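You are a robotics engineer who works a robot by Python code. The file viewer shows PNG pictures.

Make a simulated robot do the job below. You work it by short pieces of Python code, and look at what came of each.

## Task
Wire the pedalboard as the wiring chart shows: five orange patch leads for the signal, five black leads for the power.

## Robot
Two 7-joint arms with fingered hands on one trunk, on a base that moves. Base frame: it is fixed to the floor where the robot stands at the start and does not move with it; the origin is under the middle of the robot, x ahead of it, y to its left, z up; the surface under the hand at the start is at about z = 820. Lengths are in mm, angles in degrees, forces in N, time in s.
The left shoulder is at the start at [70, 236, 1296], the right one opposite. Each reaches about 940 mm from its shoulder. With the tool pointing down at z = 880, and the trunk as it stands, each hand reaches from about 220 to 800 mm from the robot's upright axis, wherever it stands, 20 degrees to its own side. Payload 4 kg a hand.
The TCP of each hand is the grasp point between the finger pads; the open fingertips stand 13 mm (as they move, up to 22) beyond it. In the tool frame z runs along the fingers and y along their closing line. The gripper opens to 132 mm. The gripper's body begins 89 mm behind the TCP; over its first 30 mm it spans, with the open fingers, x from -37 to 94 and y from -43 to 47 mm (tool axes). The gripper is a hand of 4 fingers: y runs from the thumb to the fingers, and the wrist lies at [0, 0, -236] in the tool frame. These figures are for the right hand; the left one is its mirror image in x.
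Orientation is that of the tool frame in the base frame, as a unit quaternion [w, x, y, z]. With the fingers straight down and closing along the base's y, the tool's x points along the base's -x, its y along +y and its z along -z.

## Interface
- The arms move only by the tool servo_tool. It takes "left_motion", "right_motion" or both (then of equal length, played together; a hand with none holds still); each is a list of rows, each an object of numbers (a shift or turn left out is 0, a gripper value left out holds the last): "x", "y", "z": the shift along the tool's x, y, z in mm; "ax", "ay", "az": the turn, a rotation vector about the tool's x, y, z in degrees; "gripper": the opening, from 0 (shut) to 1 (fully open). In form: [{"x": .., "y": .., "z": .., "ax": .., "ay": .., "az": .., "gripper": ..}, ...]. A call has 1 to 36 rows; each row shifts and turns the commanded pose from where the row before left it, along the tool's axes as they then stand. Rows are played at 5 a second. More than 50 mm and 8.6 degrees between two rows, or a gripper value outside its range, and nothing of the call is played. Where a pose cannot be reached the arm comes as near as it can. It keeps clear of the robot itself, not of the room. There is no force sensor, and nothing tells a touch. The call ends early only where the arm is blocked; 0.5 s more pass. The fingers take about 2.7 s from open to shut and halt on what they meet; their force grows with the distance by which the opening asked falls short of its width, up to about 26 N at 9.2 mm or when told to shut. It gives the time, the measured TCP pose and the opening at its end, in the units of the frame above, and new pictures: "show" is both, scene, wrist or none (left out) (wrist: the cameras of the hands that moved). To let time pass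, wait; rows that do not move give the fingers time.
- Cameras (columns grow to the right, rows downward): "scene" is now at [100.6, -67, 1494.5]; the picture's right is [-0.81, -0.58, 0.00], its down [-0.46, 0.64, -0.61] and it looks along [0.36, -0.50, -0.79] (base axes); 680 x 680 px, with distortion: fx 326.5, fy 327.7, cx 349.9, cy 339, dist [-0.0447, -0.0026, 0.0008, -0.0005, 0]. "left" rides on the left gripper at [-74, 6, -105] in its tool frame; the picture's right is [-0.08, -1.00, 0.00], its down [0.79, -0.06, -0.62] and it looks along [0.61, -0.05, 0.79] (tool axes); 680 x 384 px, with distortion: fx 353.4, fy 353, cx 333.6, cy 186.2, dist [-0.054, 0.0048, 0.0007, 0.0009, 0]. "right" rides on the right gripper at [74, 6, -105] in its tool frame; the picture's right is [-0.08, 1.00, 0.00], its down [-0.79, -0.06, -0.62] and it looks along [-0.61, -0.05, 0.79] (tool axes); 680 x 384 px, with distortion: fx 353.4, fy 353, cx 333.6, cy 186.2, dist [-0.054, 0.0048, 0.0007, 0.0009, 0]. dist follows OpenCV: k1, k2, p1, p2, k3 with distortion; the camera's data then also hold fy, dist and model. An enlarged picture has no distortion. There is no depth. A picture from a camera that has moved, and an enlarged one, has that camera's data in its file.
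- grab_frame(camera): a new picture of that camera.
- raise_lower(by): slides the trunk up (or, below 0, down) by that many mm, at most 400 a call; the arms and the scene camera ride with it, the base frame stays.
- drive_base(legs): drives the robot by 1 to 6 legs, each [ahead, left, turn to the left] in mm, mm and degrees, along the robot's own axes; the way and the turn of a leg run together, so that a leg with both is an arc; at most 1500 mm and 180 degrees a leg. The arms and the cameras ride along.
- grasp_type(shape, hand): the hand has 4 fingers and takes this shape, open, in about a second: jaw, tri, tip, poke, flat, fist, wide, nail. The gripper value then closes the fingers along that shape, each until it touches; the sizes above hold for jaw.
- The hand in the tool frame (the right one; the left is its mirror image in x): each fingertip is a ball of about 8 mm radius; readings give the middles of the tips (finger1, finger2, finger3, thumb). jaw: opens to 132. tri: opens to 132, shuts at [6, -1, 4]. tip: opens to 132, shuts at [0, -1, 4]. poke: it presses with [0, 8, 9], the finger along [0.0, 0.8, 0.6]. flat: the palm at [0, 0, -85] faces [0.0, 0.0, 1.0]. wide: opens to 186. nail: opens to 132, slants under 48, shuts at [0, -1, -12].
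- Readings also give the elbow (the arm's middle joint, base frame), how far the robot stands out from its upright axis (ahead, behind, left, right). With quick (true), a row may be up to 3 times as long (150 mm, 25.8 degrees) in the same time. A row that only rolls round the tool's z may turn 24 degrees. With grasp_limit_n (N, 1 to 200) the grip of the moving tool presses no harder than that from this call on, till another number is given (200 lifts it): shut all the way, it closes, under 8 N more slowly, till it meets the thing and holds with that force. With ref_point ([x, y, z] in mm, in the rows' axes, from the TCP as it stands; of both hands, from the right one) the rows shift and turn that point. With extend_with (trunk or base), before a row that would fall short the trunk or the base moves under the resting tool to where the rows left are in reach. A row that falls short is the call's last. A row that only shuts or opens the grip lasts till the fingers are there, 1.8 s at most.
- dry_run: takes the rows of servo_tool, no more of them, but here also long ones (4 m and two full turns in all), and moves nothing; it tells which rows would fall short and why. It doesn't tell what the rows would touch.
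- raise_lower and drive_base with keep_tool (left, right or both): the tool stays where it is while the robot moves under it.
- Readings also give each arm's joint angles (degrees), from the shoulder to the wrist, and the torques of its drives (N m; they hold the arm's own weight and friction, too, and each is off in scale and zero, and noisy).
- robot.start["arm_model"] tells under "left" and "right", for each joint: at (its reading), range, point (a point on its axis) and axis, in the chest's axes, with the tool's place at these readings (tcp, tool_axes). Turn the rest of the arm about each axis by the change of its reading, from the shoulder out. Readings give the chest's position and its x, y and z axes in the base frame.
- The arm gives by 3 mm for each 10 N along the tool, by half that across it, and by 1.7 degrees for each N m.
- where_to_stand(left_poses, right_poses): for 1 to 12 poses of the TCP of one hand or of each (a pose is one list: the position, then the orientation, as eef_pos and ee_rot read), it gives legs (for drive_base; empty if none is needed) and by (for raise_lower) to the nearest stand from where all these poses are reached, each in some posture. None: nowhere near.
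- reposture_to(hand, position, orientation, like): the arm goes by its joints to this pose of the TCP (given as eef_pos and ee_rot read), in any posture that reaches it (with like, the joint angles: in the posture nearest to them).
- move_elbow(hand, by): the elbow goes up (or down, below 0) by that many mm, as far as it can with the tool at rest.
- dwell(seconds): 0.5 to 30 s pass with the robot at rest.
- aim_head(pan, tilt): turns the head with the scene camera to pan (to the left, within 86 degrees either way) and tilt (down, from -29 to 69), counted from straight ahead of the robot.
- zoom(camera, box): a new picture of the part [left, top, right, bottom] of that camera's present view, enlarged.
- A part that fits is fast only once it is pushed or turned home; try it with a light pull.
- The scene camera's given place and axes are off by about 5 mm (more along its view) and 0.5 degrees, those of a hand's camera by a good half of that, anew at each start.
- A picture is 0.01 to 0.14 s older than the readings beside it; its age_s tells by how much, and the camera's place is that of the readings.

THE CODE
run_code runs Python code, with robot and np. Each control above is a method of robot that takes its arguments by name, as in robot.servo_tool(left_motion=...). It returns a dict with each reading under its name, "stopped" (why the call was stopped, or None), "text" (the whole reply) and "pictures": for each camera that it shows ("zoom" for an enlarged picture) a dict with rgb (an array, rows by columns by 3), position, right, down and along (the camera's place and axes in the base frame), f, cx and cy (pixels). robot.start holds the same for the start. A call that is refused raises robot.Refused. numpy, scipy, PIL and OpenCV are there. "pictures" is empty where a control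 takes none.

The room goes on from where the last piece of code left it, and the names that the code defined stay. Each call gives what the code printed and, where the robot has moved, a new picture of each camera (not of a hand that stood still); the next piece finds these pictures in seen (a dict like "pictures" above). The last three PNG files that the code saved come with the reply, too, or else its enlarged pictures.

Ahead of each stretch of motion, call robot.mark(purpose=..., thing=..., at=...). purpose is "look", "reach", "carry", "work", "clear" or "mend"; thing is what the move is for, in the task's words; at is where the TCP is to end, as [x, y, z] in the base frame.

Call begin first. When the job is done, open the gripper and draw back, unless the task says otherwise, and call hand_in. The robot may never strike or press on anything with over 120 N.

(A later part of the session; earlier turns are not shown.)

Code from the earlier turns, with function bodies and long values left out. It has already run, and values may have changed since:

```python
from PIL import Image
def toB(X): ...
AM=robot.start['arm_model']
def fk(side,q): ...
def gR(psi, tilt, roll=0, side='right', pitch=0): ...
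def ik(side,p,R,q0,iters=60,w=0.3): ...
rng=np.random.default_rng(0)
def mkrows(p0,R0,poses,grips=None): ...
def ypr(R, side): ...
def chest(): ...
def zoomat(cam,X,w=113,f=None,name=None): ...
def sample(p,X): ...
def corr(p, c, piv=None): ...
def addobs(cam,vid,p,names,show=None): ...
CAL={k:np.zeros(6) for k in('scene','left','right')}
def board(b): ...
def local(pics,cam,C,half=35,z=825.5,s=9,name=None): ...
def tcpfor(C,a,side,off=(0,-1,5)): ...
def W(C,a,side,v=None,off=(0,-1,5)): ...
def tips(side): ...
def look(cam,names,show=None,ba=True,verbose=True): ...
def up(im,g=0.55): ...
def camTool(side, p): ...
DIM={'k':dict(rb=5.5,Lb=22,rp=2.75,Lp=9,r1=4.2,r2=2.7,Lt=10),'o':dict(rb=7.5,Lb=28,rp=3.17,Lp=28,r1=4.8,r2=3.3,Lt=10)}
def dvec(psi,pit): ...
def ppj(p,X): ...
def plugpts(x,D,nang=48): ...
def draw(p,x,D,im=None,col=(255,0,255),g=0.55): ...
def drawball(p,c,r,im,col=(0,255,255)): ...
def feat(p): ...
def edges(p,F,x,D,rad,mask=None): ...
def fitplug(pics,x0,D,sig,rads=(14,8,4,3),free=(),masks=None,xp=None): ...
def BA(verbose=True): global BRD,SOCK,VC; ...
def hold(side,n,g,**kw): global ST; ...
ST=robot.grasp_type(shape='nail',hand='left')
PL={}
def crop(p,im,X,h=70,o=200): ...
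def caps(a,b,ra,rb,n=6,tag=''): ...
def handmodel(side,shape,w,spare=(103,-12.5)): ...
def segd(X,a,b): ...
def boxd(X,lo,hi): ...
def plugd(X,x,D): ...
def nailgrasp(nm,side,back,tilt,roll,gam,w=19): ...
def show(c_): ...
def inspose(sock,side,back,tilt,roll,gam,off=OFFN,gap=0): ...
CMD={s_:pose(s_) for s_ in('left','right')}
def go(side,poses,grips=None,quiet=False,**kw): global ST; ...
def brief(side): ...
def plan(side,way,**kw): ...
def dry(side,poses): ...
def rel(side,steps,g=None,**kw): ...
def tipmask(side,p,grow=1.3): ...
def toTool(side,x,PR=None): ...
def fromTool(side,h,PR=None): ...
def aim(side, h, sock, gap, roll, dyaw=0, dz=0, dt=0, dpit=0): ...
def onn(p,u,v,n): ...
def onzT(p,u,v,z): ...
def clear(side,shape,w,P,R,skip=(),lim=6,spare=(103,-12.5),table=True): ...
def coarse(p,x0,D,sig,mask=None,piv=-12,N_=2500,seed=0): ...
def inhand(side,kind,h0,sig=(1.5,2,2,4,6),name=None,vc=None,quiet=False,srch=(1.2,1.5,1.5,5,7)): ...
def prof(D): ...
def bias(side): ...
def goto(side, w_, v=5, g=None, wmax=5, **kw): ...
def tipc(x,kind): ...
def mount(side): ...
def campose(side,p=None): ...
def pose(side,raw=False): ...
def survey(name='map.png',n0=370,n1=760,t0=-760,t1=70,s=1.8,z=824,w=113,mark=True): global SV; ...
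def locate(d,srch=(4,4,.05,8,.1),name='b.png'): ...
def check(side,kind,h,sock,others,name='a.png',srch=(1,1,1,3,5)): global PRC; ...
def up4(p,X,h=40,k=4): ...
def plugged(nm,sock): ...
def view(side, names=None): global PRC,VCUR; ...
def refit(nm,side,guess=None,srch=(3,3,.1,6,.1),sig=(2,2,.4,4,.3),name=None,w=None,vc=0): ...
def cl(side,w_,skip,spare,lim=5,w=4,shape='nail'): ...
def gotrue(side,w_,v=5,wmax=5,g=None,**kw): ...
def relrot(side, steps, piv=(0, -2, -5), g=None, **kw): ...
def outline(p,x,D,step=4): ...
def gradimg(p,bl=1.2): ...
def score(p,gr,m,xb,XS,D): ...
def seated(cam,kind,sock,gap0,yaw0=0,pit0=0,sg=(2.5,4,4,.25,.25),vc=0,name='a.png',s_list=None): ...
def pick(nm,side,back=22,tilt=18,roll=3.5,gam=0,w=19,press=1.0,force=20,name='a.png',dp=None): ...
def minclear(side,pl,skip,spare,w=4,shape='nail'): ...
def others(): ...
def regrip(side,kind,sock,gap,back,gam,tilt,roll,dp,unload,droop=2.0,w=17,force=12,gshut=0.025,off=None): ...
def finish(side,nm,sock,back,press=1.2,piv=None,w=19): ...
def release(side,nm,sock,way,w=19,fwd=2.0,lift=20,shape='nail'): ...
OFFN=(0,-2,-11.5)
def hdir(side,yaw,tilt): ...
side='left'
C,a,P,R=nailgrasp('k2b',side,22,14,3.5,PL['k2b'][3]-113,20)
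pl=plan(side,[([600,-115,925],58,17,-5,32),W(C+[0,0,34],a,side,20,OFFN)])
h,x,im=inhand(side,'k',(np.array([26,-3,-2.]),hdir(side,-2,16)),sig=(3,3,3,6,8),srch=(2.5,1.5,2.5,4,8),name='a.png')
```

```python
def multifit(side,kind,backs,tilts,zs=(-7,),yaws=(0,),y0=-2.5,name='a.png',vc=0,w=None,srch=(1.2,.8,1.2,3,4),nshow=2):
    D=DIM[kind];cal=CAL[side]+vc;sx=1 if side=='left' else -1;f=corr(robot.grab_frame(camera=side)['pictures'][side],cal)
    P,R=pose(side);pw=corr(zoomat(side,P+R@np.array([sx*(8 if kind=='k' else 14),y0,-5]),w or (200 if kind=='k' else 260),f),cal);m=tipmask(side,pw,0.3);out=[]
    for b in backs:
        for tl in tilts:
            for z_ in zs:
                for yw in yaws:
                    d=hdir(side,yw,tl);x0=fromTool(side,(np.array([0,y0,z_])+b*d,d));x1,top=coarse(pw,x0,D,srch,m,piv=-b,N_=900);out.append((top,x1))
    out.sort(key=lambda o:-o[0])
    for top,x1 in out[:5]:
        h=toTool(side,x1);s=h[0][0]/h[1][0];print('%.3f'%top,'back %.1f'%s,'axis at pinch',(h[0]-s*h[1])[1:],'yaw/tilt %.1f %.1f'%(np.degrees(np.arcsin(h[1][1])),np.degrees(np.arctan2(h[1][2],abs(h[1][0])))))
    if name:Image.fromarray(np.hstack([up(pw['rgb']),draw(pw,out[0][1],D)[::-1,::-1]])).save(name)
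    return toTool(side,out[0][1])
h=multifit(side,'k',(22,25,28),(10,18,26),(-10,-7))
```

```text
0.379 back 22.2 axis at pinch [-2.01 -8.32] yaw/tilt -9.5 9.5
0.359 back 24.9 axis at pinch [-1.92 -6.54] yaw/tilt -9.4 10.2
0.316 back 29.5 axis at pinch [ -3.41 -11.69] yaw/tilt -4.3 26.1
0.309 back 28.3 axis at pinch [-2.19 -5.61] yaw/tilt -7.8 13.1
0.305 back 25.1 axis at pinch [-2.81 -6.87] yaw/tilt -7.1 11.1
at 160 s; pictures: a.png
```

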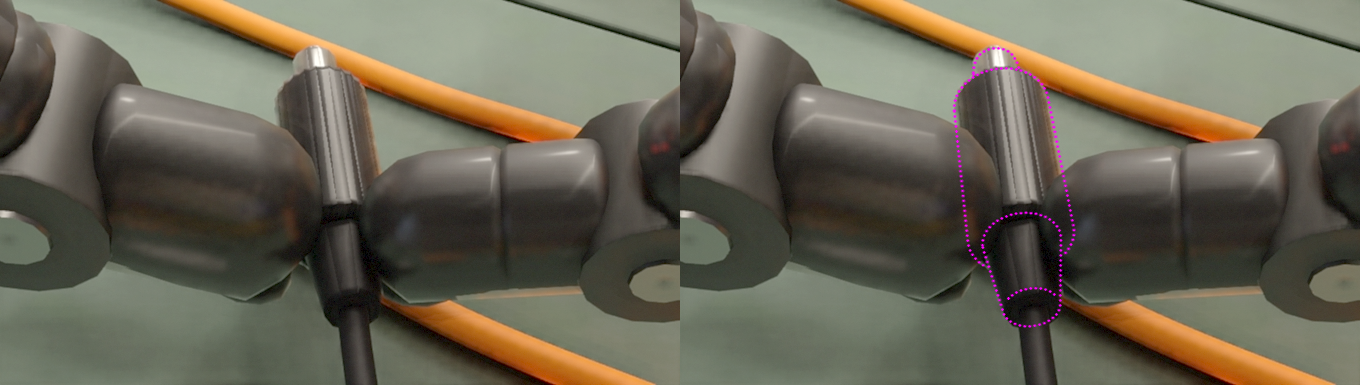

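```python
h,x,im=inhand(side,'k',h,sig=(1.5,1,1.5,3,4),srch=(.5,.3,.5,1,2),name='b.png')
sock='tuner_9v';w1=aim(side,h,sock,22,30);print(w1)
print(cl(side,aim(side,h,sock,0,30),['k2b'],(80,2),lim=8))
dp=np.array([-1.5,-1.8,-1.5])
pl=plan(side,[([575,-60,875],92,15,-8,22),([635,-140,908],25,15,-22,30),(w1[0]-dp,*w1[1:],15)])
print(len(pl),dry(side,pl),minclear(side,pl,['k2b'],(80,2)))
robot.mark(purpose='carry',thing='black lead from A to TUNER 9V',at=[float(v) for v in toB(aim(side,h,sock,0,30)[0])])
go(side,pl)
h,x=check(side,'k',h,sock,others())
```

```text
in hand [22.37 -5.89 -4.19] yaw/tilt -10.1 7.4 world [540.45 -21.37 844.49 122.09   6.12] (208, 0.54) score 0.38
(array([ 693.07, -187.17,  916.02]), np.float64(-11.90102062866156), np.float64(13.328772702688555), -30)
{'tprox/pedals': 7.9}
18 every row is in reach [16.9, 30, 30, 30, 30, 30, 30, 30, 30, 30, 30, 30, 30, 30, 30, 30, 30, 28.4]
left t=163.9 [ 694.24 -186.7   916.53] [-11.98  13.23 -29.99] err [-0.33 -1.33 -0.99] w 1.7 q [83, 40, -122, 86, -25, 13, 41]
h [23.03 -5.41 -4.68] yaw/tilt -7.9 4.9 | tip [-10.98  -0.23   1.45] front [-20.15  -0.13   0.95] yaw,pitch -0.6 3.1 obs 8 true-cmd [-0.03 -1.67 -1.36]
at 164 s; pictures: scene, left, b.png, a.png
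```

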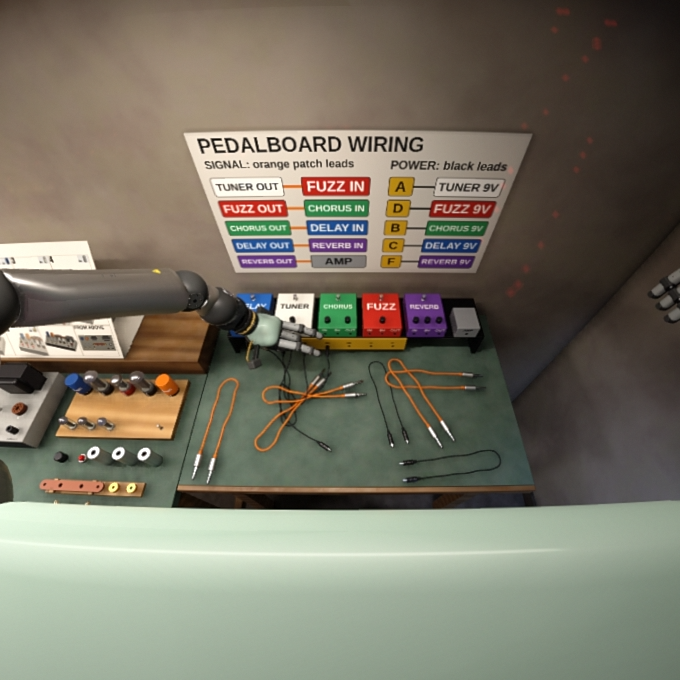

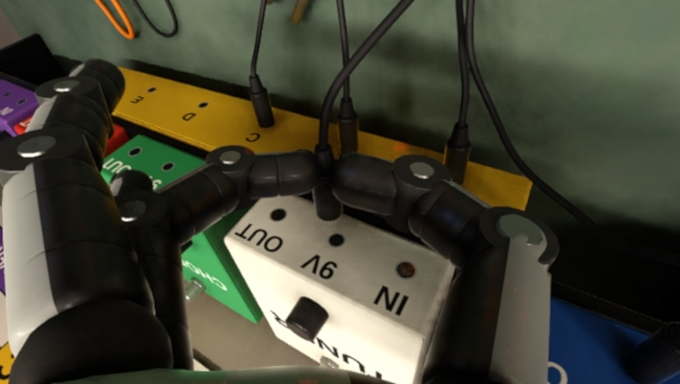

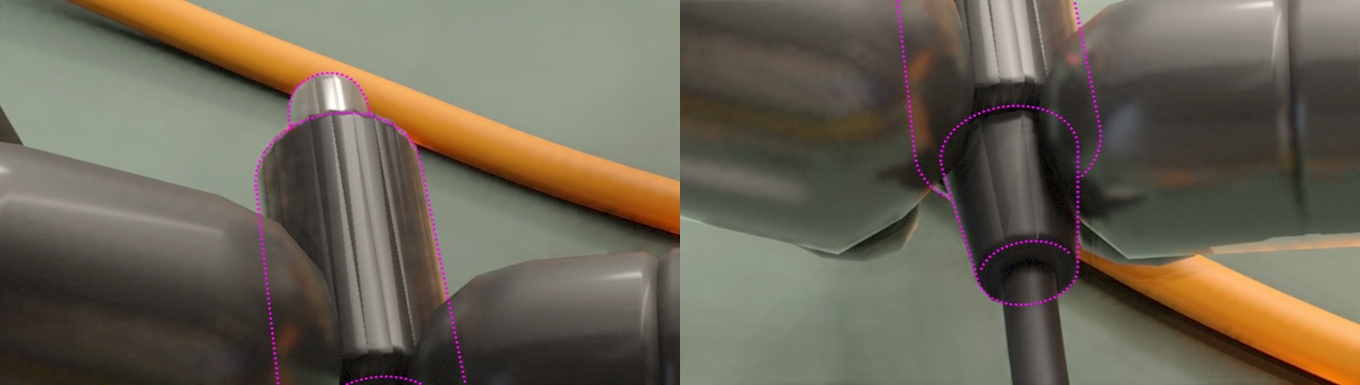

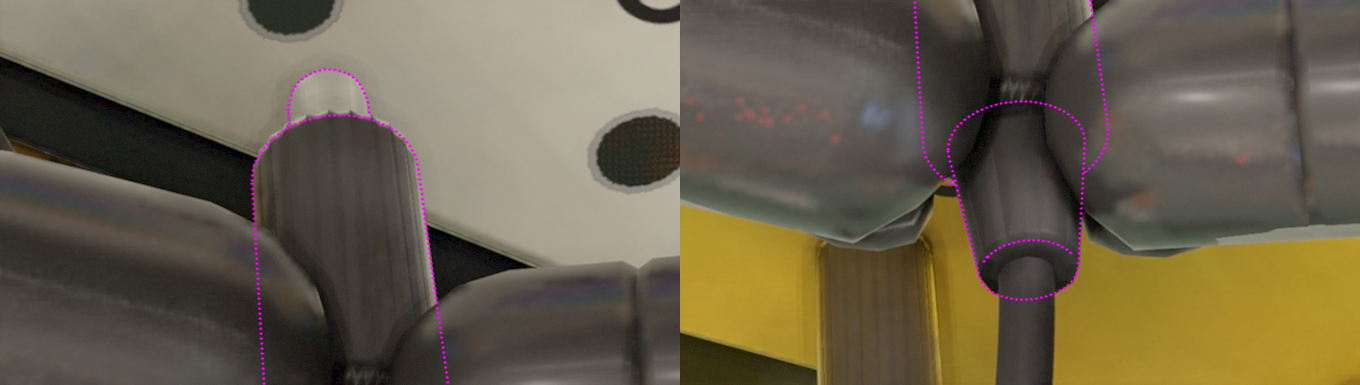

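```python
robot.mark(purpose='work',thing='black plug into TUNER 9V',at=[float(v) for v in toB(aim(side,h,sock,0,30)[0])])
gotrue(side,aim(side,h,sock,11,30),v=5)
h,x=check(side,'k',h,sock,others(),srch=(.5,.3,.5,1,2))
```

```text
left t=165.0 [ 705.19 -186.36  916.96] [ -9.68   9.75 -29.89] err [ 1.69 -0.88 -0.83] w 1.7 q [84, 37, -123, 82, -26, 17, 43]
h [22.74 -5.07 -4.59] yaw/tilt -7.7 4.7 | tip [-1.92  0.25  0.91] front [-11.1    0.28   0.83] yaw,pitch -0.2 0.5 obs 8 true-cmd [ 0.34 -1.06 -0.83]
at 165 s; pictures: scene, left, a.png
```

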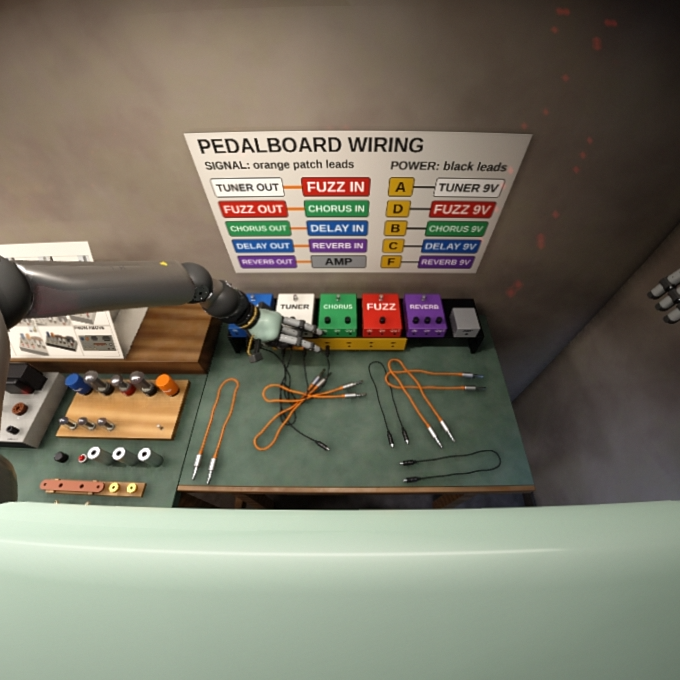

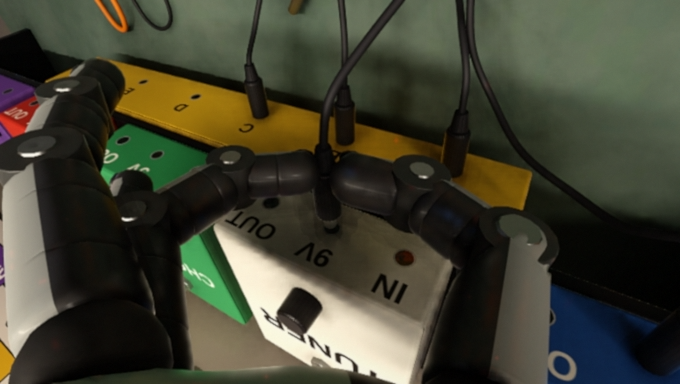

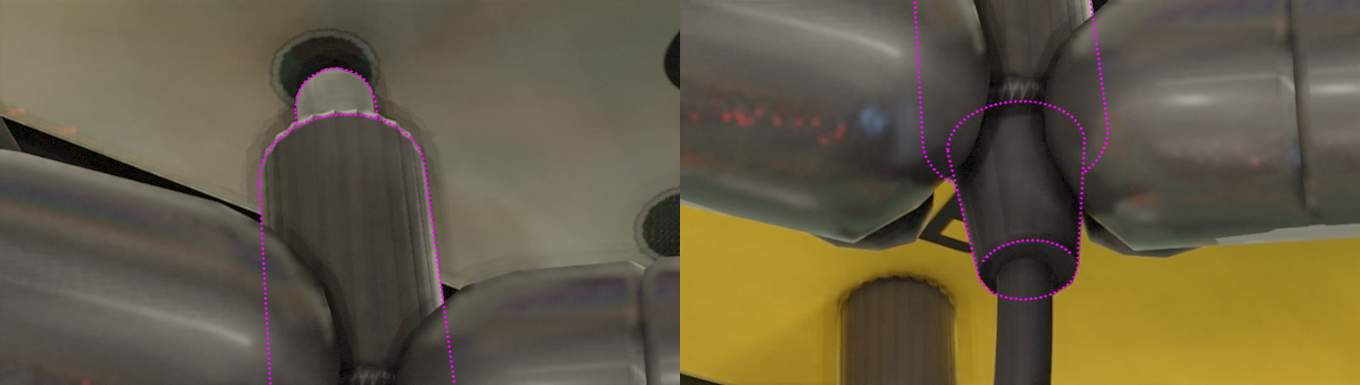

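```python
print('free',ST['left_joint torques'])
rel(side,[(1.0,-.25,-.9),(2.5,0,0),(3,0,0),(3,0,0),(3,0,0),(3,0,0)])
print('push',ST['left_joint torques'])
dp=view(side);x,y,im=seated(side,'k',sock,1.0,0,0,vc=VCUR)
```

```text
free [20.14, 1.41, 7.17, -0.4, 0.96, 0.27, 0.01]
left t=166.6 [ 711.64 -187.14  913.41] [ -9.56   9.46 -29.81] err [-7.35 -1.41 -3.47] w 1.7 q [83, 36, -123, 78, -26, 19, 43]
push [26.12, 1.15, 10.64, -4.82, 3.34, -1.33, -0.06]
obs 7 true-cmd [-7.56 -1.19 -2.8 ]
tuner_9v gap 3.36 yaw 1.5 pitch 6.1 off [ 0.02 -0.24] score 0.14
at 167 s; pictures: scene, left, a.png
```

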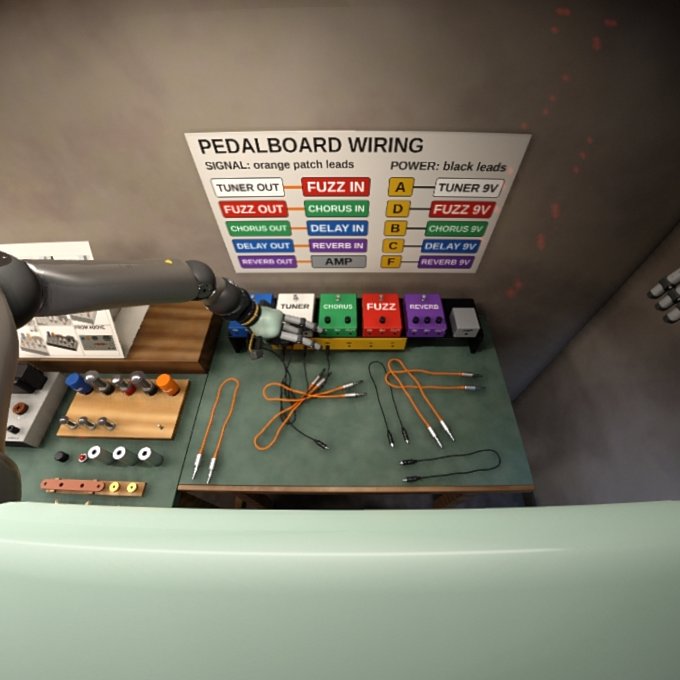

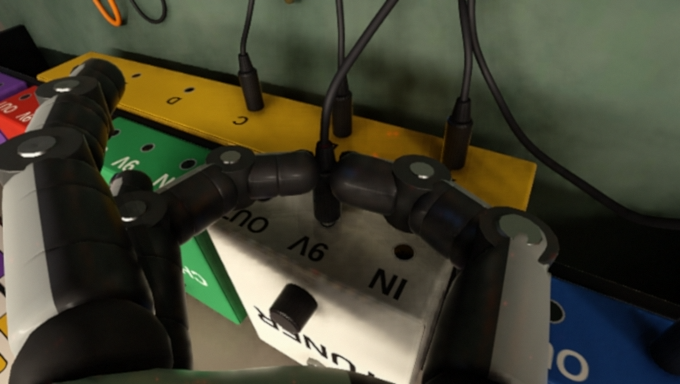

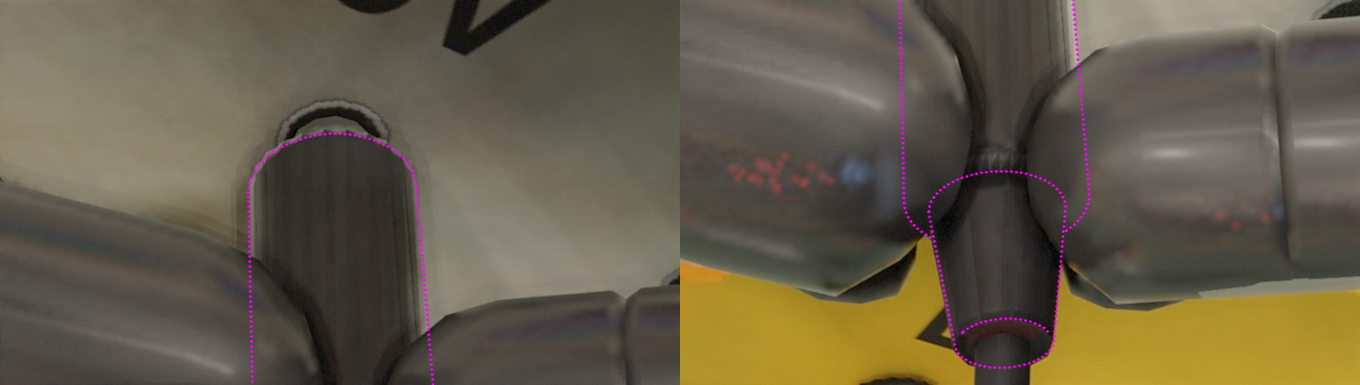

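```python
rel(side,[(0,.3,2.4),(1.0,0,.2)])
print('push',ST['left_joint torques'])
dp=view(side);x,y,im=seated(side,'k',sock,1.0,0,0,vc=VCUR)
```

```text
left t=167.4 [ 714.85 -185.77  918.04] [ -9.39   9.36 -29.77] err [-5.15 -0.34 -1.44] w 1.4 q [84, 36, -123, 78, -27, 20, 43]
push [24.74, 0.86, 9.97, -3.48, 2.83, -0.66, -0.1]
obs 9 true-cmd [-4.66 -0.88 -2.6 ]
tuner_9v gap -1.10 yaw 1.1 pitch 1.7 off [ 0.29 -0.24] score 0.14
at 167 s; pictures: scene, left, a.png
```

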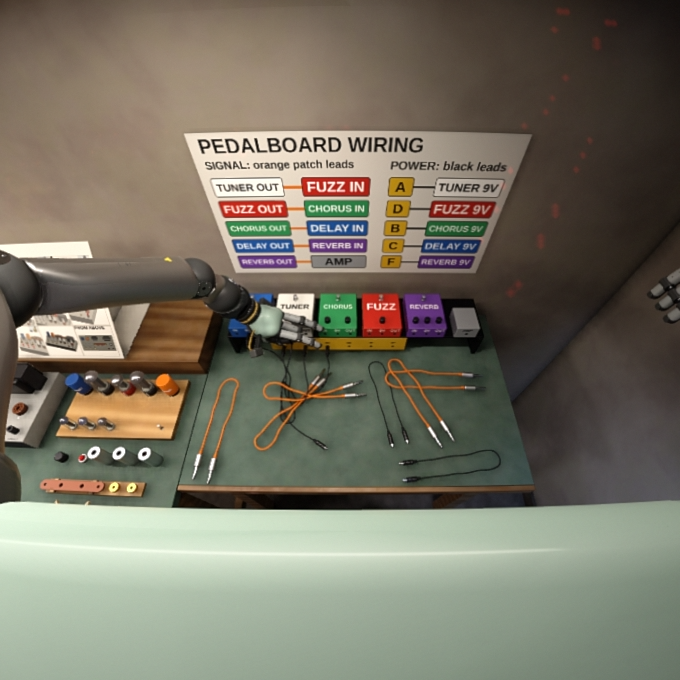

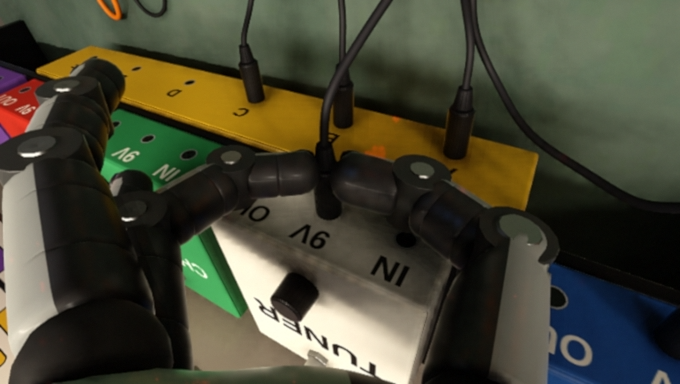

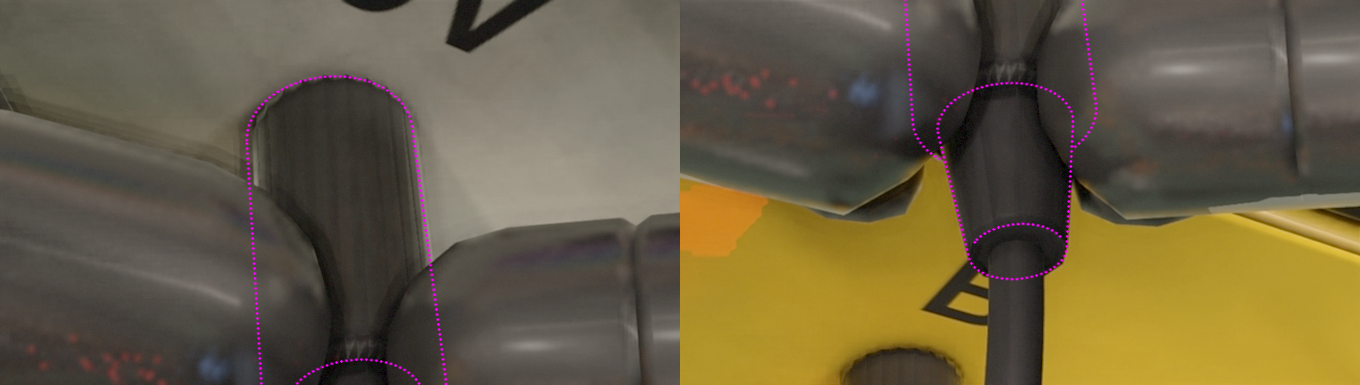

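```python
rel(side,[(-3.3,0,-.9),(-3.2,0,-.9)])
print('pull',ST['left_joint torques'])
dp=view(side);x,y,im=seated(side,'k',sock,0.0,0,0,vc=VCUR)
c0,Rc=chest();print(c0)
def sols2(side,P,R,dc=(0,0,0),n=14):
    out=[];c=chest()[0]+np.array(dc);Rc=chest()[1];rg=np.array(AM[side]['range'])
    for k in range(n):
        q0=np.array([20,60,0,90,-40,0,0.])+rng.normal(size=7)*[40,30,60,10,20,40,100];q0=np.clip(q0,rg[:,0]+2,rg[:,1]-2)
        q,e=ik(side,Rc.T@(np.array(P,float)-c),Rc.T@R,q0)
        if e<2: out.append((np.minimum(q-rg[:,0],rg[:,1]-q).min(),q,Rc@fk(side,q)[2][3]+c))
    out.sort(key=lambda a:-a[0]);return out
hR=(np.array([-20,-2.5,-2.]),hdir('right',0,15))
for s in ['delay_out','tuner_out','chorus_9v','fuzz_9v','reverb_9v','amp']:
    w_=aim('right',hR,s,0,30)
    for dc in [(0,0,0),(0,120,0),(0,220,0)]:
        o=sols2('right',w_[0],gR(*w_[1:4],'right'),dc)
        print(s,dc,len(o),[(round(m),np.round(q).astype(int).tolist(),np.round(e).astype(int).tolist()) for m,q,e in o[:1]])
```

```text
left t=168.1 [ 715.82 -186.52  917.03] [ -9.63   9.92 -29.8 ] err [ 2.33 -1.09 -0.66] w 1.4 q [84, 36, -123, 79, -26, 19, 43]
pull [20.37, 0.69, 7.43, 0.62, 1.09, 0.78, -0.13]
obs 9 true-cmd [ 1.78 -1.07 -0.89]
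tuner_9v gap -1.09 yaw 1.2 pitch 1.8 off [ 0.27 -0.27] score 0.14
[ 122.08 -327.59 1407.5 ]
delay_out (0, 0, 0) 11 [(13, [58, -10, -77, 46, -43, -22, 35], [476, -473, 1233])]
delay_out (0, 120, 0) 12 [(34, [59, 11, -82, 69, -44, -19, 43], [487, -479, 1233])]
delay_out (0, 220, 0) 11 [(40, [58, 25, -82, 79, -44, -15, 40], [468, -463, 1240])]
tuner_out (0, 0, 0) 11 [(34, [58, 11, -81, 68, -45, -20, 41], [485, -595, 1228])]
tuner_out (0, 120, 0) 10 [(43, [62, 28, -88, 81, -41, -12, 44], [472, -576, 1258])]
tuner_out (0, 220, 0) 10 [(41, [58, 40, -82, 84, -43, -7, 36], [434, -539, 1261])]
chorus_9v (0, 0, 0) 8 [(42, [61, 23, -86, 78, -42, -15, 44], [479, -668, 1249])]
chorus_9v (0, 120, 0) 11 [(42, [72, 37, -105, 85, -31, -3, 47], [465, -627, 1309])]
chorus_9v (0, 220, 0) 11 [(35, [51, 46, -70, 82, -49, -4, 25], [396, -572, 1252])]
fuzz_9v (0, 0, 0) 7 [(34, [50, 35, -67, 82, -50, -14, 30], [423, -740, 1223])]
fuzz_9v (0, 120, 0) 10 [(42, [59, 49, -83, 83, -42, 2, 29], [404, -684, 1282])]
fuzz_9v (0, 220, 0) 13 [(37, [56, 55, -78, 75, -47, 11, 19], [377, -608, 1289])]
reverb_9v (0, 0, 0) 10 [(43, [60, 49, -85, 83, -41, 2, 30], [406, -803, 1284])]
reverb_9v (0, 120, 0) 12 [(40, [60, 56, -85, 74, -44, 14, 20], [379, -712, 1301])]
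reverb_9v (0, 220, 0) 10 [(36, [62, 57, -87, 58, -48, 27, 8], [379, -615, 1309])]
amp (0, 0, 0) 13 [(39, [58, 55, -81, 75, -45, 12, 20], [378, -830, 1294])]
amp (0, 120, 0) 10 [(21, [81, 56, -126, 63, -21, 36, 30], [397, -715, 1357])]
amp (0, 220, 0) 9 [(16, [67, 43, -108, 18, -49, 57, -3], [435, -557, 1292])]
at 168 s; pictures: scene, a.png
```

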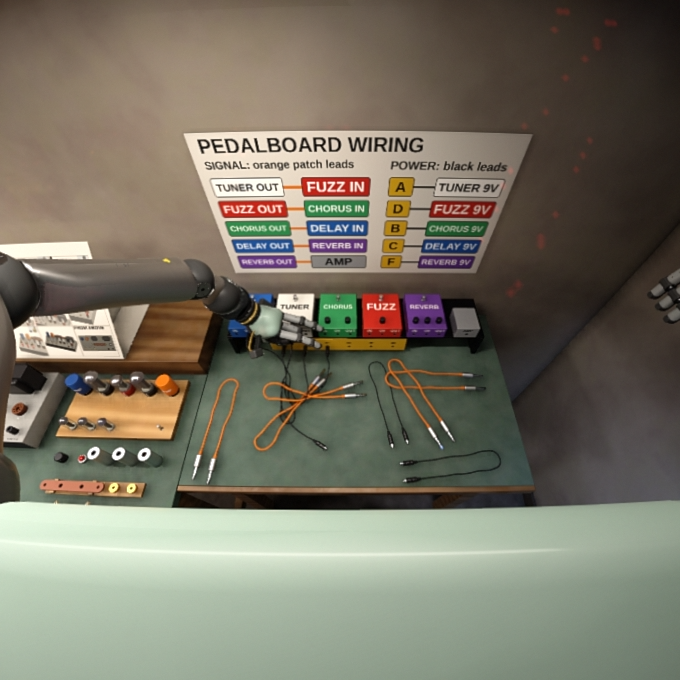

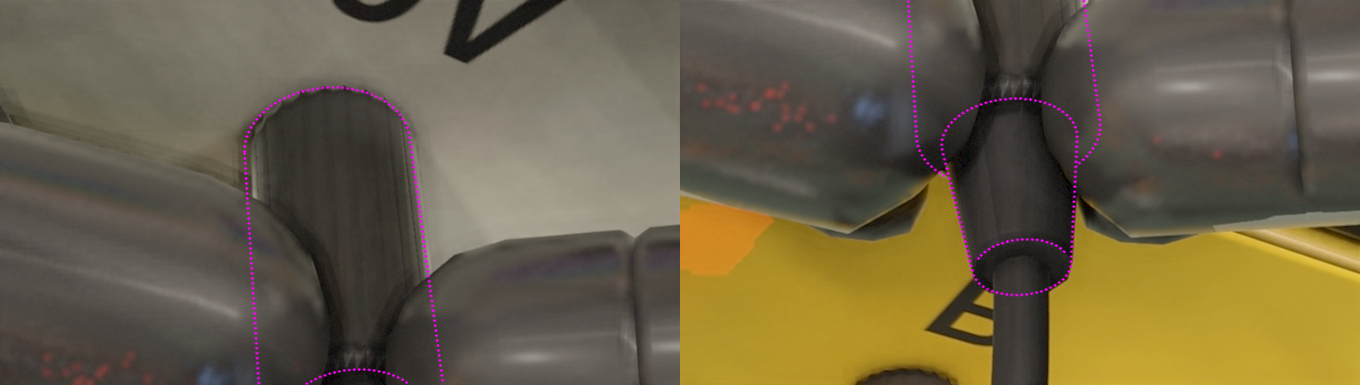

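```python
for nm in ['o1a','o1b','o2a','o3a','o3b','k4a','k5a','k5b','o4b','o5b','k3b']:
    for sd in ['left','right']:
        for tl in (15,):
            C,a,P,R=nailgrasp(nm,sd,20,tl,5,0)
            o=sols2(sd,P,R,n=12)
            print(nm,sd,tl,len(o),[(round(m),np.round(q).astype(int).tolist()) for m,q,e in o[:2]])
survey('map.png',370,740,-420,220,2.2)
```

```text
o1a left 15 5 [(14, [57, 55, -99, 96, -70, -18, -142]), (6, [44, 55, -81, 95, -78, -23, -146])]
o1a right 15 0 []
o1b left 15 8 [(14, [60, 51, -104, 98, -70, -17, -135]), (12, [57, 51, -99, 98, -72, -19, -136])]
o1b right 15 0 []
o2a left 15 10 [(30, [49, 29, -79, 80, -54, -28, 0]), (28, [44, 29, -71, 80, -56, -32, -5])]
o2a right 15 10 [(16, [34, -7, -57, 57, -37, -74, 35]), (16, [37, -7, -59, 55, -43, -71, 43])]
o3a left 15 9 [(21, [46, 16, -69, 68, -63, -29, -31]), (20, [43, 15, -65, 68, -64, -32, -34])]
o3a right 15 11 [(21, [29, -2, -47, 65, -44, -85, 61]), (20, [37, -2, -54, 58, -64, -76, 85])]
o3b left 15 11 [(35, [67, 15, -108, 73, -49, -4, -24]), (32, [63, 16, -102, 72, -52, -7, -28])]
o3b right 15 6 [(21, [21, -2, -50, 72, 2, -93, 37]), (20, [25, -3, -42, 67, -42, -92, 74])]
k4a left 15 11 [(9, [62, -14, -108, 51, -73, -1, -101]), (9, [61, -13, -104, 50, -75, -4, -103])]
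k4a right 15 12 [(16, [71, 13, -118, 83, -68, -5, -118]), (12, [81, 6, -135, 87, -53, 6, -109])]
k5a left 15 6 [(8, [16, -15, -73, 68, 20, -101, 61]), (8, [15, -15, -61, 67, -22, -101, 93])]
k5a right 15 9 [(34, [56, 46, -104, 108, -50, -20, -46]), (32, [52, 46, -100, 108, -52, -21, -47])]
k5b left 15 8 [(10, [13, -13, -72, 72, 3, -103, 78]), (10, [13, -13, -74, 72, 10, -103, 72])]
k5b right 15 9 [(22, [31, 49, -76, 112, -62, -30, -54]), (16, [-23, -6, -9, 114, 42, -99, 137])]
o4b left 15 0 []
o4b right 15 6 [(27, [9, 16, -7, 84, -41, -88, 48]), (26, [7, 15, -10, 87, -13, -89, 24])]
o5b left 15 0 []
o5b right 15 9 [(8, [-1, 5, -14, 96, -11, -107, 88]), (8, [1, 11, -25, 96, 18, -107, 71])]
k3b left 15 8 [(29, [70, 19, -118, 93, -54, -5, -62]), (24, [64, 21, -109, 92, -60, -9, -67])]
k3b right 15 11 [(9, [10, -6, -51, 79, 3, -106, 94]), (9, [11, -6, -54, 79, 11, -106, 88])]
at 168 s; pictures: map.png
```

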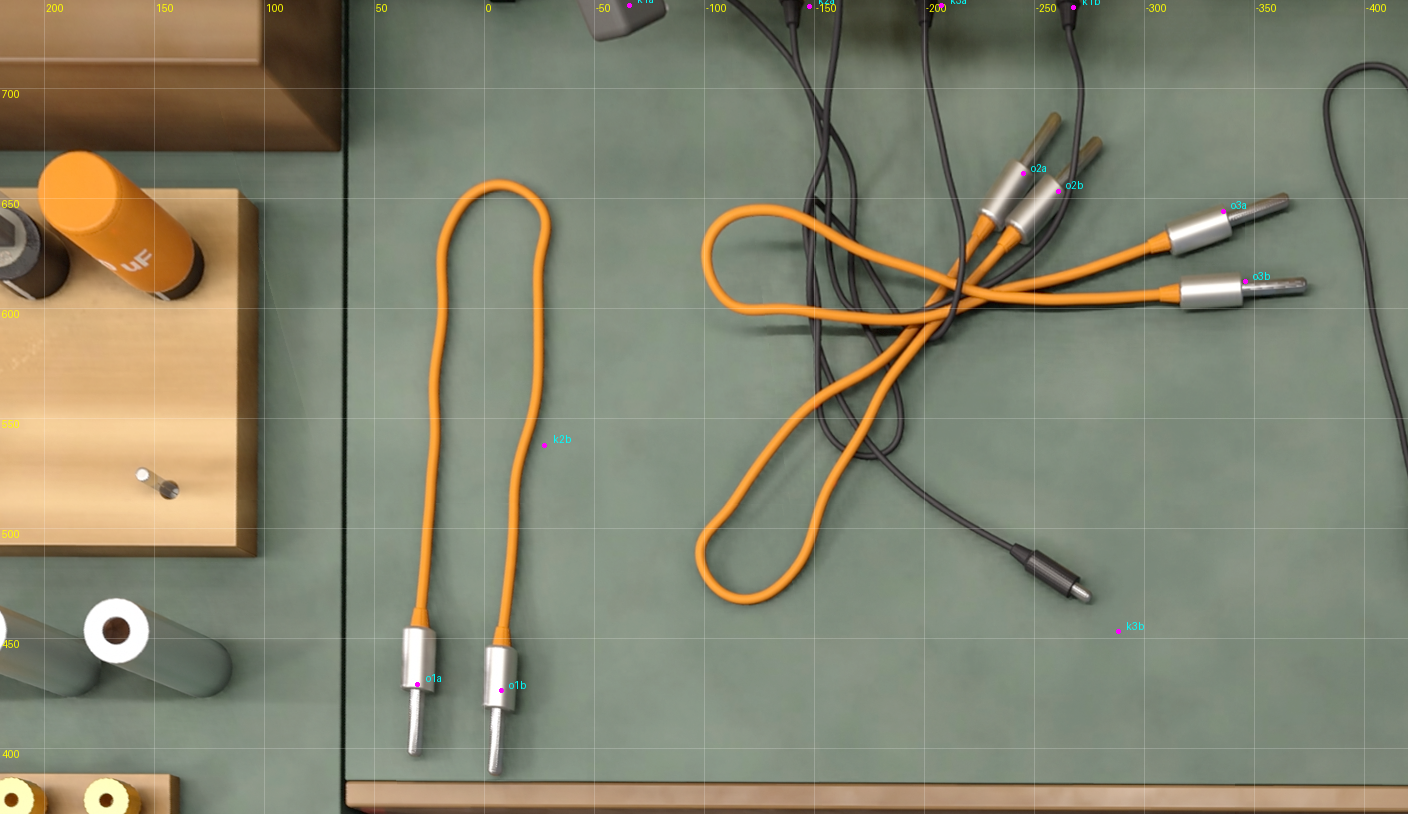

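```python
locate({'k3b':(472,-267,-124),'o3a':(644,-338,-70),'o3b':(608,-345,-87),'o2a':(661,-245,-34),'o2b':(653,-261,-41),'o1a':(427,31,177),'o1b':(419,-6,177)})
def best_out(side,P,R,dc,seeds=None):
    c,Rc=chest();c=c+np.array(dc);rg=np.array(AM[side]['range']);out=[]
    for q0 in ([60,30,-95,85,-50,-10,j7] for j7 in(-140,-50,40,130)):
        q,e=ik(side,Rc.T@(np.array(P,float)-c),Rc.T@R,np.array(q0,float))
        if e<2:out.append((np.minimum(q-rg[:,0],rg[:,1]-q).min(),q))
    return max(out,key=lambda o:o[0]) if out else (-1,np.zeros(7))
DC=[(0,0,0),(0,120,0),(0,180,0),(0,240,0),(0,180,-60)]
for nm in ['o1a','o1b','o2a','o3a','o3b','k3b','k4a','k4b','k5a','o4b','o5b']:
    C,a,P,R=nailgrasp(nm,'right',20,13,5,0);o=[best_out('right',P,R,dc) for dc in DC]
    print(nm,[round(m) for m,q in o],np.round(o[2][1]).astype(int).tolist())
for s,rl in [('delay_out',30),('chorus_9v',30),('reverb_9v',30),('reverb_out',30),('amp',30),('amp',10),('D',8),('F',8)]:
    w_=aim('right',hR,s,0,rl);o=[best_out('right',w_[0],gR(*w_[1:4],'right'),dc) for dc in DC];print(s,[round(m) for m,q in o],np.round(o[2][1]).astype(int).tolist())
```

```text
k3b [ 472.48 -268.2   825.59 -122.72    0.07] (67, 0.43) 0.76
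o3a [ 638.74 -337.12  826.76  -70.77    0.04] (90, 0.33) 0.78
o3b [ 607.49 -343.67  826.76  -86.21    0.01] (93, 0.48) 0.83
o2a [ 659.85 -246.77  826.74  -38.03    0.03] (87, 0.95) 0.71
o2b [ 653.74 -260.12  826.73  -42.11    0.07] (89, 0.46) 0.74
o1a [426.3   28.94 826.74 177.89   0.07] (109, 0.63) 0.82
o1b [417.81  -7.7  826.78 177.09   0.  ] (110, 0.74) 0.79
o1a [-1, -1, -1, 6, 1] [0, 0, 0, 0, 0, 0, 0]
o1b [-1, -1, 5, 13, 6] [55, -18, -100, 53, -79, -17, -104]
o2a [14, 26, 29, 32, 21] [70, 15, -114, 78, -55, -27, 101]
o3a [20, 17, 20, 24, 12] [67, 23, -107, 79, -64, -29, 128]
o3b [9, 11, 14, 18, 5] [64, 23, -104, 80, -70, -31, 145]
k3b [6, 15, 14, 13, 17] [78, 4, -133, 94, -61, -11, -146]
k4a [20, 23, 22, 20, 17] [76, 37, -125, 94, -59, -8, -133]
k4b [21, 21, 20, 19, 18] [77, 40, -127, 92, -58, -7, -140]
k5a [31, 35, 37, 37, 30] [55, 67, -103, 104, -47, -9, -68]
o4b [21, 29, 32, 35, 24] [65, 53, -105, 70, -52, -17, 110]
o5b [19, 16, 13, 4, 15] [80, 45, -132, 91, -54, -9, -159]
delay_out [13, 34, 43, 43, 41] [62, 20, -88, 76, -41, -14, 46]
chorus_9v [43, 44, 44, 44, 41] [62, 44, -88, 84, -40, -2, 35]
reverb_9v [44, 43, 42, 39, 39] [64, 58, -91, 67, -42, 23, 16]
reverb_out [44, 42, 40, 38, 39] [65, 58, -93, 61, -44, 27, 13]
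amp [44, 40, 37, 21, 36] [67, 53, -98, 42, -47, 41, 3]
amp [34, 36, 36, 35, 34] [70, 59, -96, 64, -48, 9, 8]
D [31, 35, 36, 38, 32] [65, 35, -96, 78, -48, -19, 37]
F [35, 38, 40, 41, 33] [65, 46, -97, 76, -44, -11, 26]
at 168 s; pictures: b.png
```

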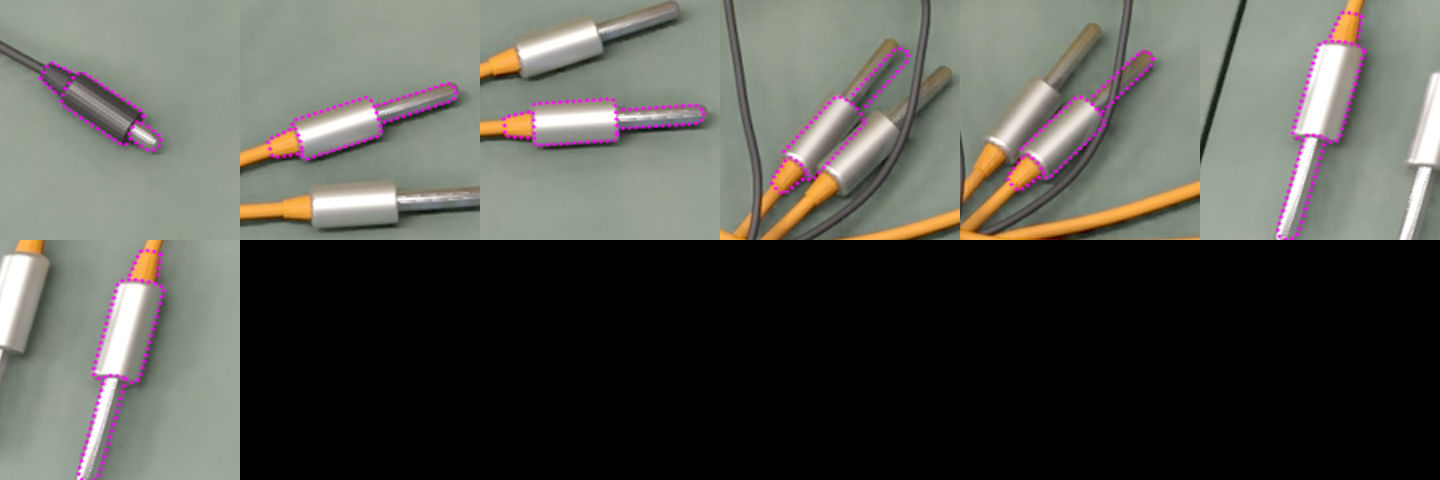

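```python
_clear0=clear
def clear(side,shape,w,P,R,skip=(),lim=6,spare=(103,-12.5),table=True):
    out=_clear0(side,shape,w,P,R,skip,lim,spare,table);out={k:v for k,v in out.items() if not k.endswith('/left')}
    C,r,tag=handmodel(side,shape,w,spare);X=P+C@R.T
    for nm,d in {'cyl':segd(X,np.array([437,128,820.]),np.array([437,128,900.]))-14.5,'wood':boxd(X,(486,102,820),(650,500,840)),'cap':segd(X,np.array([620,143,820.]),np.array([620,143,920.]))-17,'far':boxd(X,(330,140,820),(668,500,910))}.items():
        d=d-r
        for i in np.where(d<lim)[0]:
            k=tag[i]+'/'+nm;out[k]=min(out.get(k,99),round(float(d[i]),1))
    return dict(sorted(out.items(),key=lambda kv:kv[1]))
for rl in (6,8,10):
    for gm in (-15,0,15):
        C,a,P,R=nailgrasp('o1b','left',21,16,rl,gm,20);print(rl,gm,np.round(C,1),show(clear('left','nail',20,P,R,['o1b','k2b'],12)))
```

```text
6 -15 [438.8  -8.8 831. ] {'fdist/o1a': -1.4, 'fmid/o1a': -1.4, 'ftip/mat': 4.8, 'ftip/o1a': 5.2, 'rear/cyl': 7.2, 'rear/mat': 8.8, 'fdist/mat': 9.3}
6 0 [438.8  -8.8 831. ] {'fdist/o1a': -1.5, 'fmid/o1a': -1.3, 'ftip/o1a': 4.6, 'ftip/mat': 4.8, 'rear/mat': 8.8, 'fdist/mat': 9.3}
6 15 [438.8  -8.8 831. ] {'fmid/o1a': -1.3, 'fdist/o1a': -1.0, 'ftip/mat': 4.8, 'ftip/o1a': 5.2, 'rear/mat': 8.8, 'fdist/mat': 9.3, 'rear/wood': 9.9, 'front/cyl': 11.7}
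8 -15 [438.8  -8.8 831.6] {'fdist/o1a': 0.5, 'fmid/o1a': 0.6, 'ftip/o1a': 5.7, 'ftip/mat': 6.1, 'rear/cyl': 7.4, 'fdist/mat': 10.9}
8 0 [438.8  -8.8 831.6] {'fdist/o1a': 0.2, 'fmid/o1a': 0.7, 'ftip/o1a': 5.1, 'ftip/mat': 6.1, 'fdist/mat': 10.9}
8 15 [438.8  -8.8 831.6] {'fmid/o1a': 0.7, 'fdist/o1a': 0.8, 'ftip/o1a': 5.7, 'ftip/mat': 6.1, 'rear/wood': 10.2, 'fdist/mat': 10.9}
10 -15 [438.8  -8.8 832.3] {'fdist/o1a': 2.0, 'fmid/o1a': 2.6, 'ftip/o1a': 6.2, 'ftip/mat': 7.4, 'rear/cyl': 7.8}
10 0 [438.8  -8.8 832.3] {'fdist/o1a': 1.7, 'fmid/o1a': 2.6, 'ftip/o1a': 5.7, 'ftip/mat': 7.4}
10 15 [438.8  -8.8 832.3] {'fdist/o1a': 2.4, 'fmid/o1a': 2.7, 'ftip/o1a': 6.3, 'ftip/mat': 7.4, 'rear/wood': 11.3}
at 168 s; pictures: none, as the robot has not moved
```

```python
side='left';C,a,P,R=nailgrasp('o1b',side,21,16,8,0,21);a=(a[0]-360,a[1],a[2])
way=[([640,-160,955],-40,12,-22,30),([520,-70,925],-130,12,-12,30),W(C+[0,0,38]-np.array([-.3,-1.9,-1.7]),a,side,20,OFFN)]
P0,R0=CMD[side];pl=plan(side,[(P0-R0[:,2]*20-[3,0,0],*ypr(R0,side),10)]+way);print(len(pl),dry(side,pl),minclear(side,pl,['k2b'],(103,-12),19))
```

```text
26 every row is in reach [9.6, 11.8, 19.1, 30, 30, 30, 30, 30, 30, 30, 30, 30, 30, 30, 30, 30, 30, 30, 30, 30, 30, 30, 30, 28.7, 17.6, 11.8]
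at 168 s; pictures: scene
```

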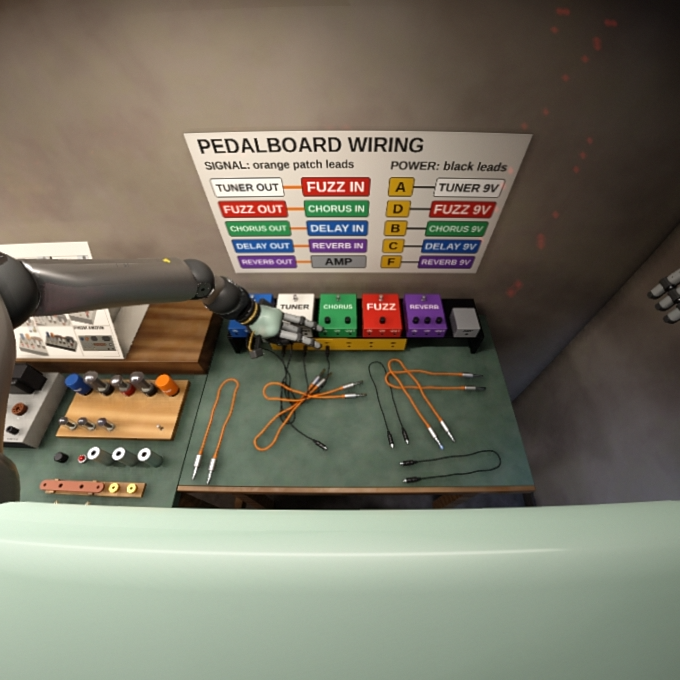

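```python
def letgo(side,nm,sock,w=19,fwd=2.0,lift=22,back=3):
    global ST
    plugged(nm,sock);P,R=CMD[side];P1=P+[fwd,0,0];P2=P1-R[:,2]*lift-[back,0,0]
    robot.mark(purpose='clear',thing='plug in '+sock.replace('_',' ').upper(),at=[float(v) for v in toB(P2)])
    rows=mkrows(P,R,[(P1,R)],[(w-8)/132])+[dict(gripper=w/132)]+mkrows(P1,R,[(P1+(P2-P1)*u,R) for u in(.2,.55,1)],None)
    ST=robot.servo_tool(**{side+'_motion':rows});CMD[side]=(P2,R)
    if ST['stopped']:print('!!',ST['stopped']);raise RuntimeError
    brief(side)
def MK(p,thing,P): robot.mark(purpose=p,thing=thing,at=[float(v) for v in toB(P)])
letgo(side,'k2b','tuner_9v')
pl=plan(side,way);print(len(pl),dry(side,pl),minclear(side,pl,[],(103,-12),19))
MK('reach','orange lead for DELAY IN',P);go(side,pl,[22/132]*len(pl))
x,im=refit('o1b',side,name='a.png')
seated('scene','k','tuner_9v',0,vc=VC[('scene',2)],name='b.png',s_list=(-10,));
```

```text
left t=170.4 [ 710.36 -176.26  934.58] [ -9.71   9.86 -29.86] err [-0.27 -2.19 -1.85] w 19.8 q [86, 39, -123, 82, -28, 19, 42]
24 every row is in reach [17.6, 29.4, 30, 30, 30, 30, 30, 30, 30, 30, 30, 30, 30, 30, 30, 30, 30, 30, 30, 30, 30, 28.7, 17.6, 11.8]
left t=175.6 [434.42  -4.93 862.06] [177.04  16.43  -8.  ] err [-1.67 -1.75  1.35] w 21.5 q [80, 48, -126, 108, -66, -10, -122]
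o1b [416.09  -8.05 828.5  176.61   0.38] moved [-1.72 -0.35  1.72 -0.48  0.38] (241, 0.88) 0.59
tuner_9v gap -0.58 yaw -0.4 pitch 0.6 off [-0.06  0.03] score 0.85
at 176 s; pictures: scene, left, a.png, b.png
```

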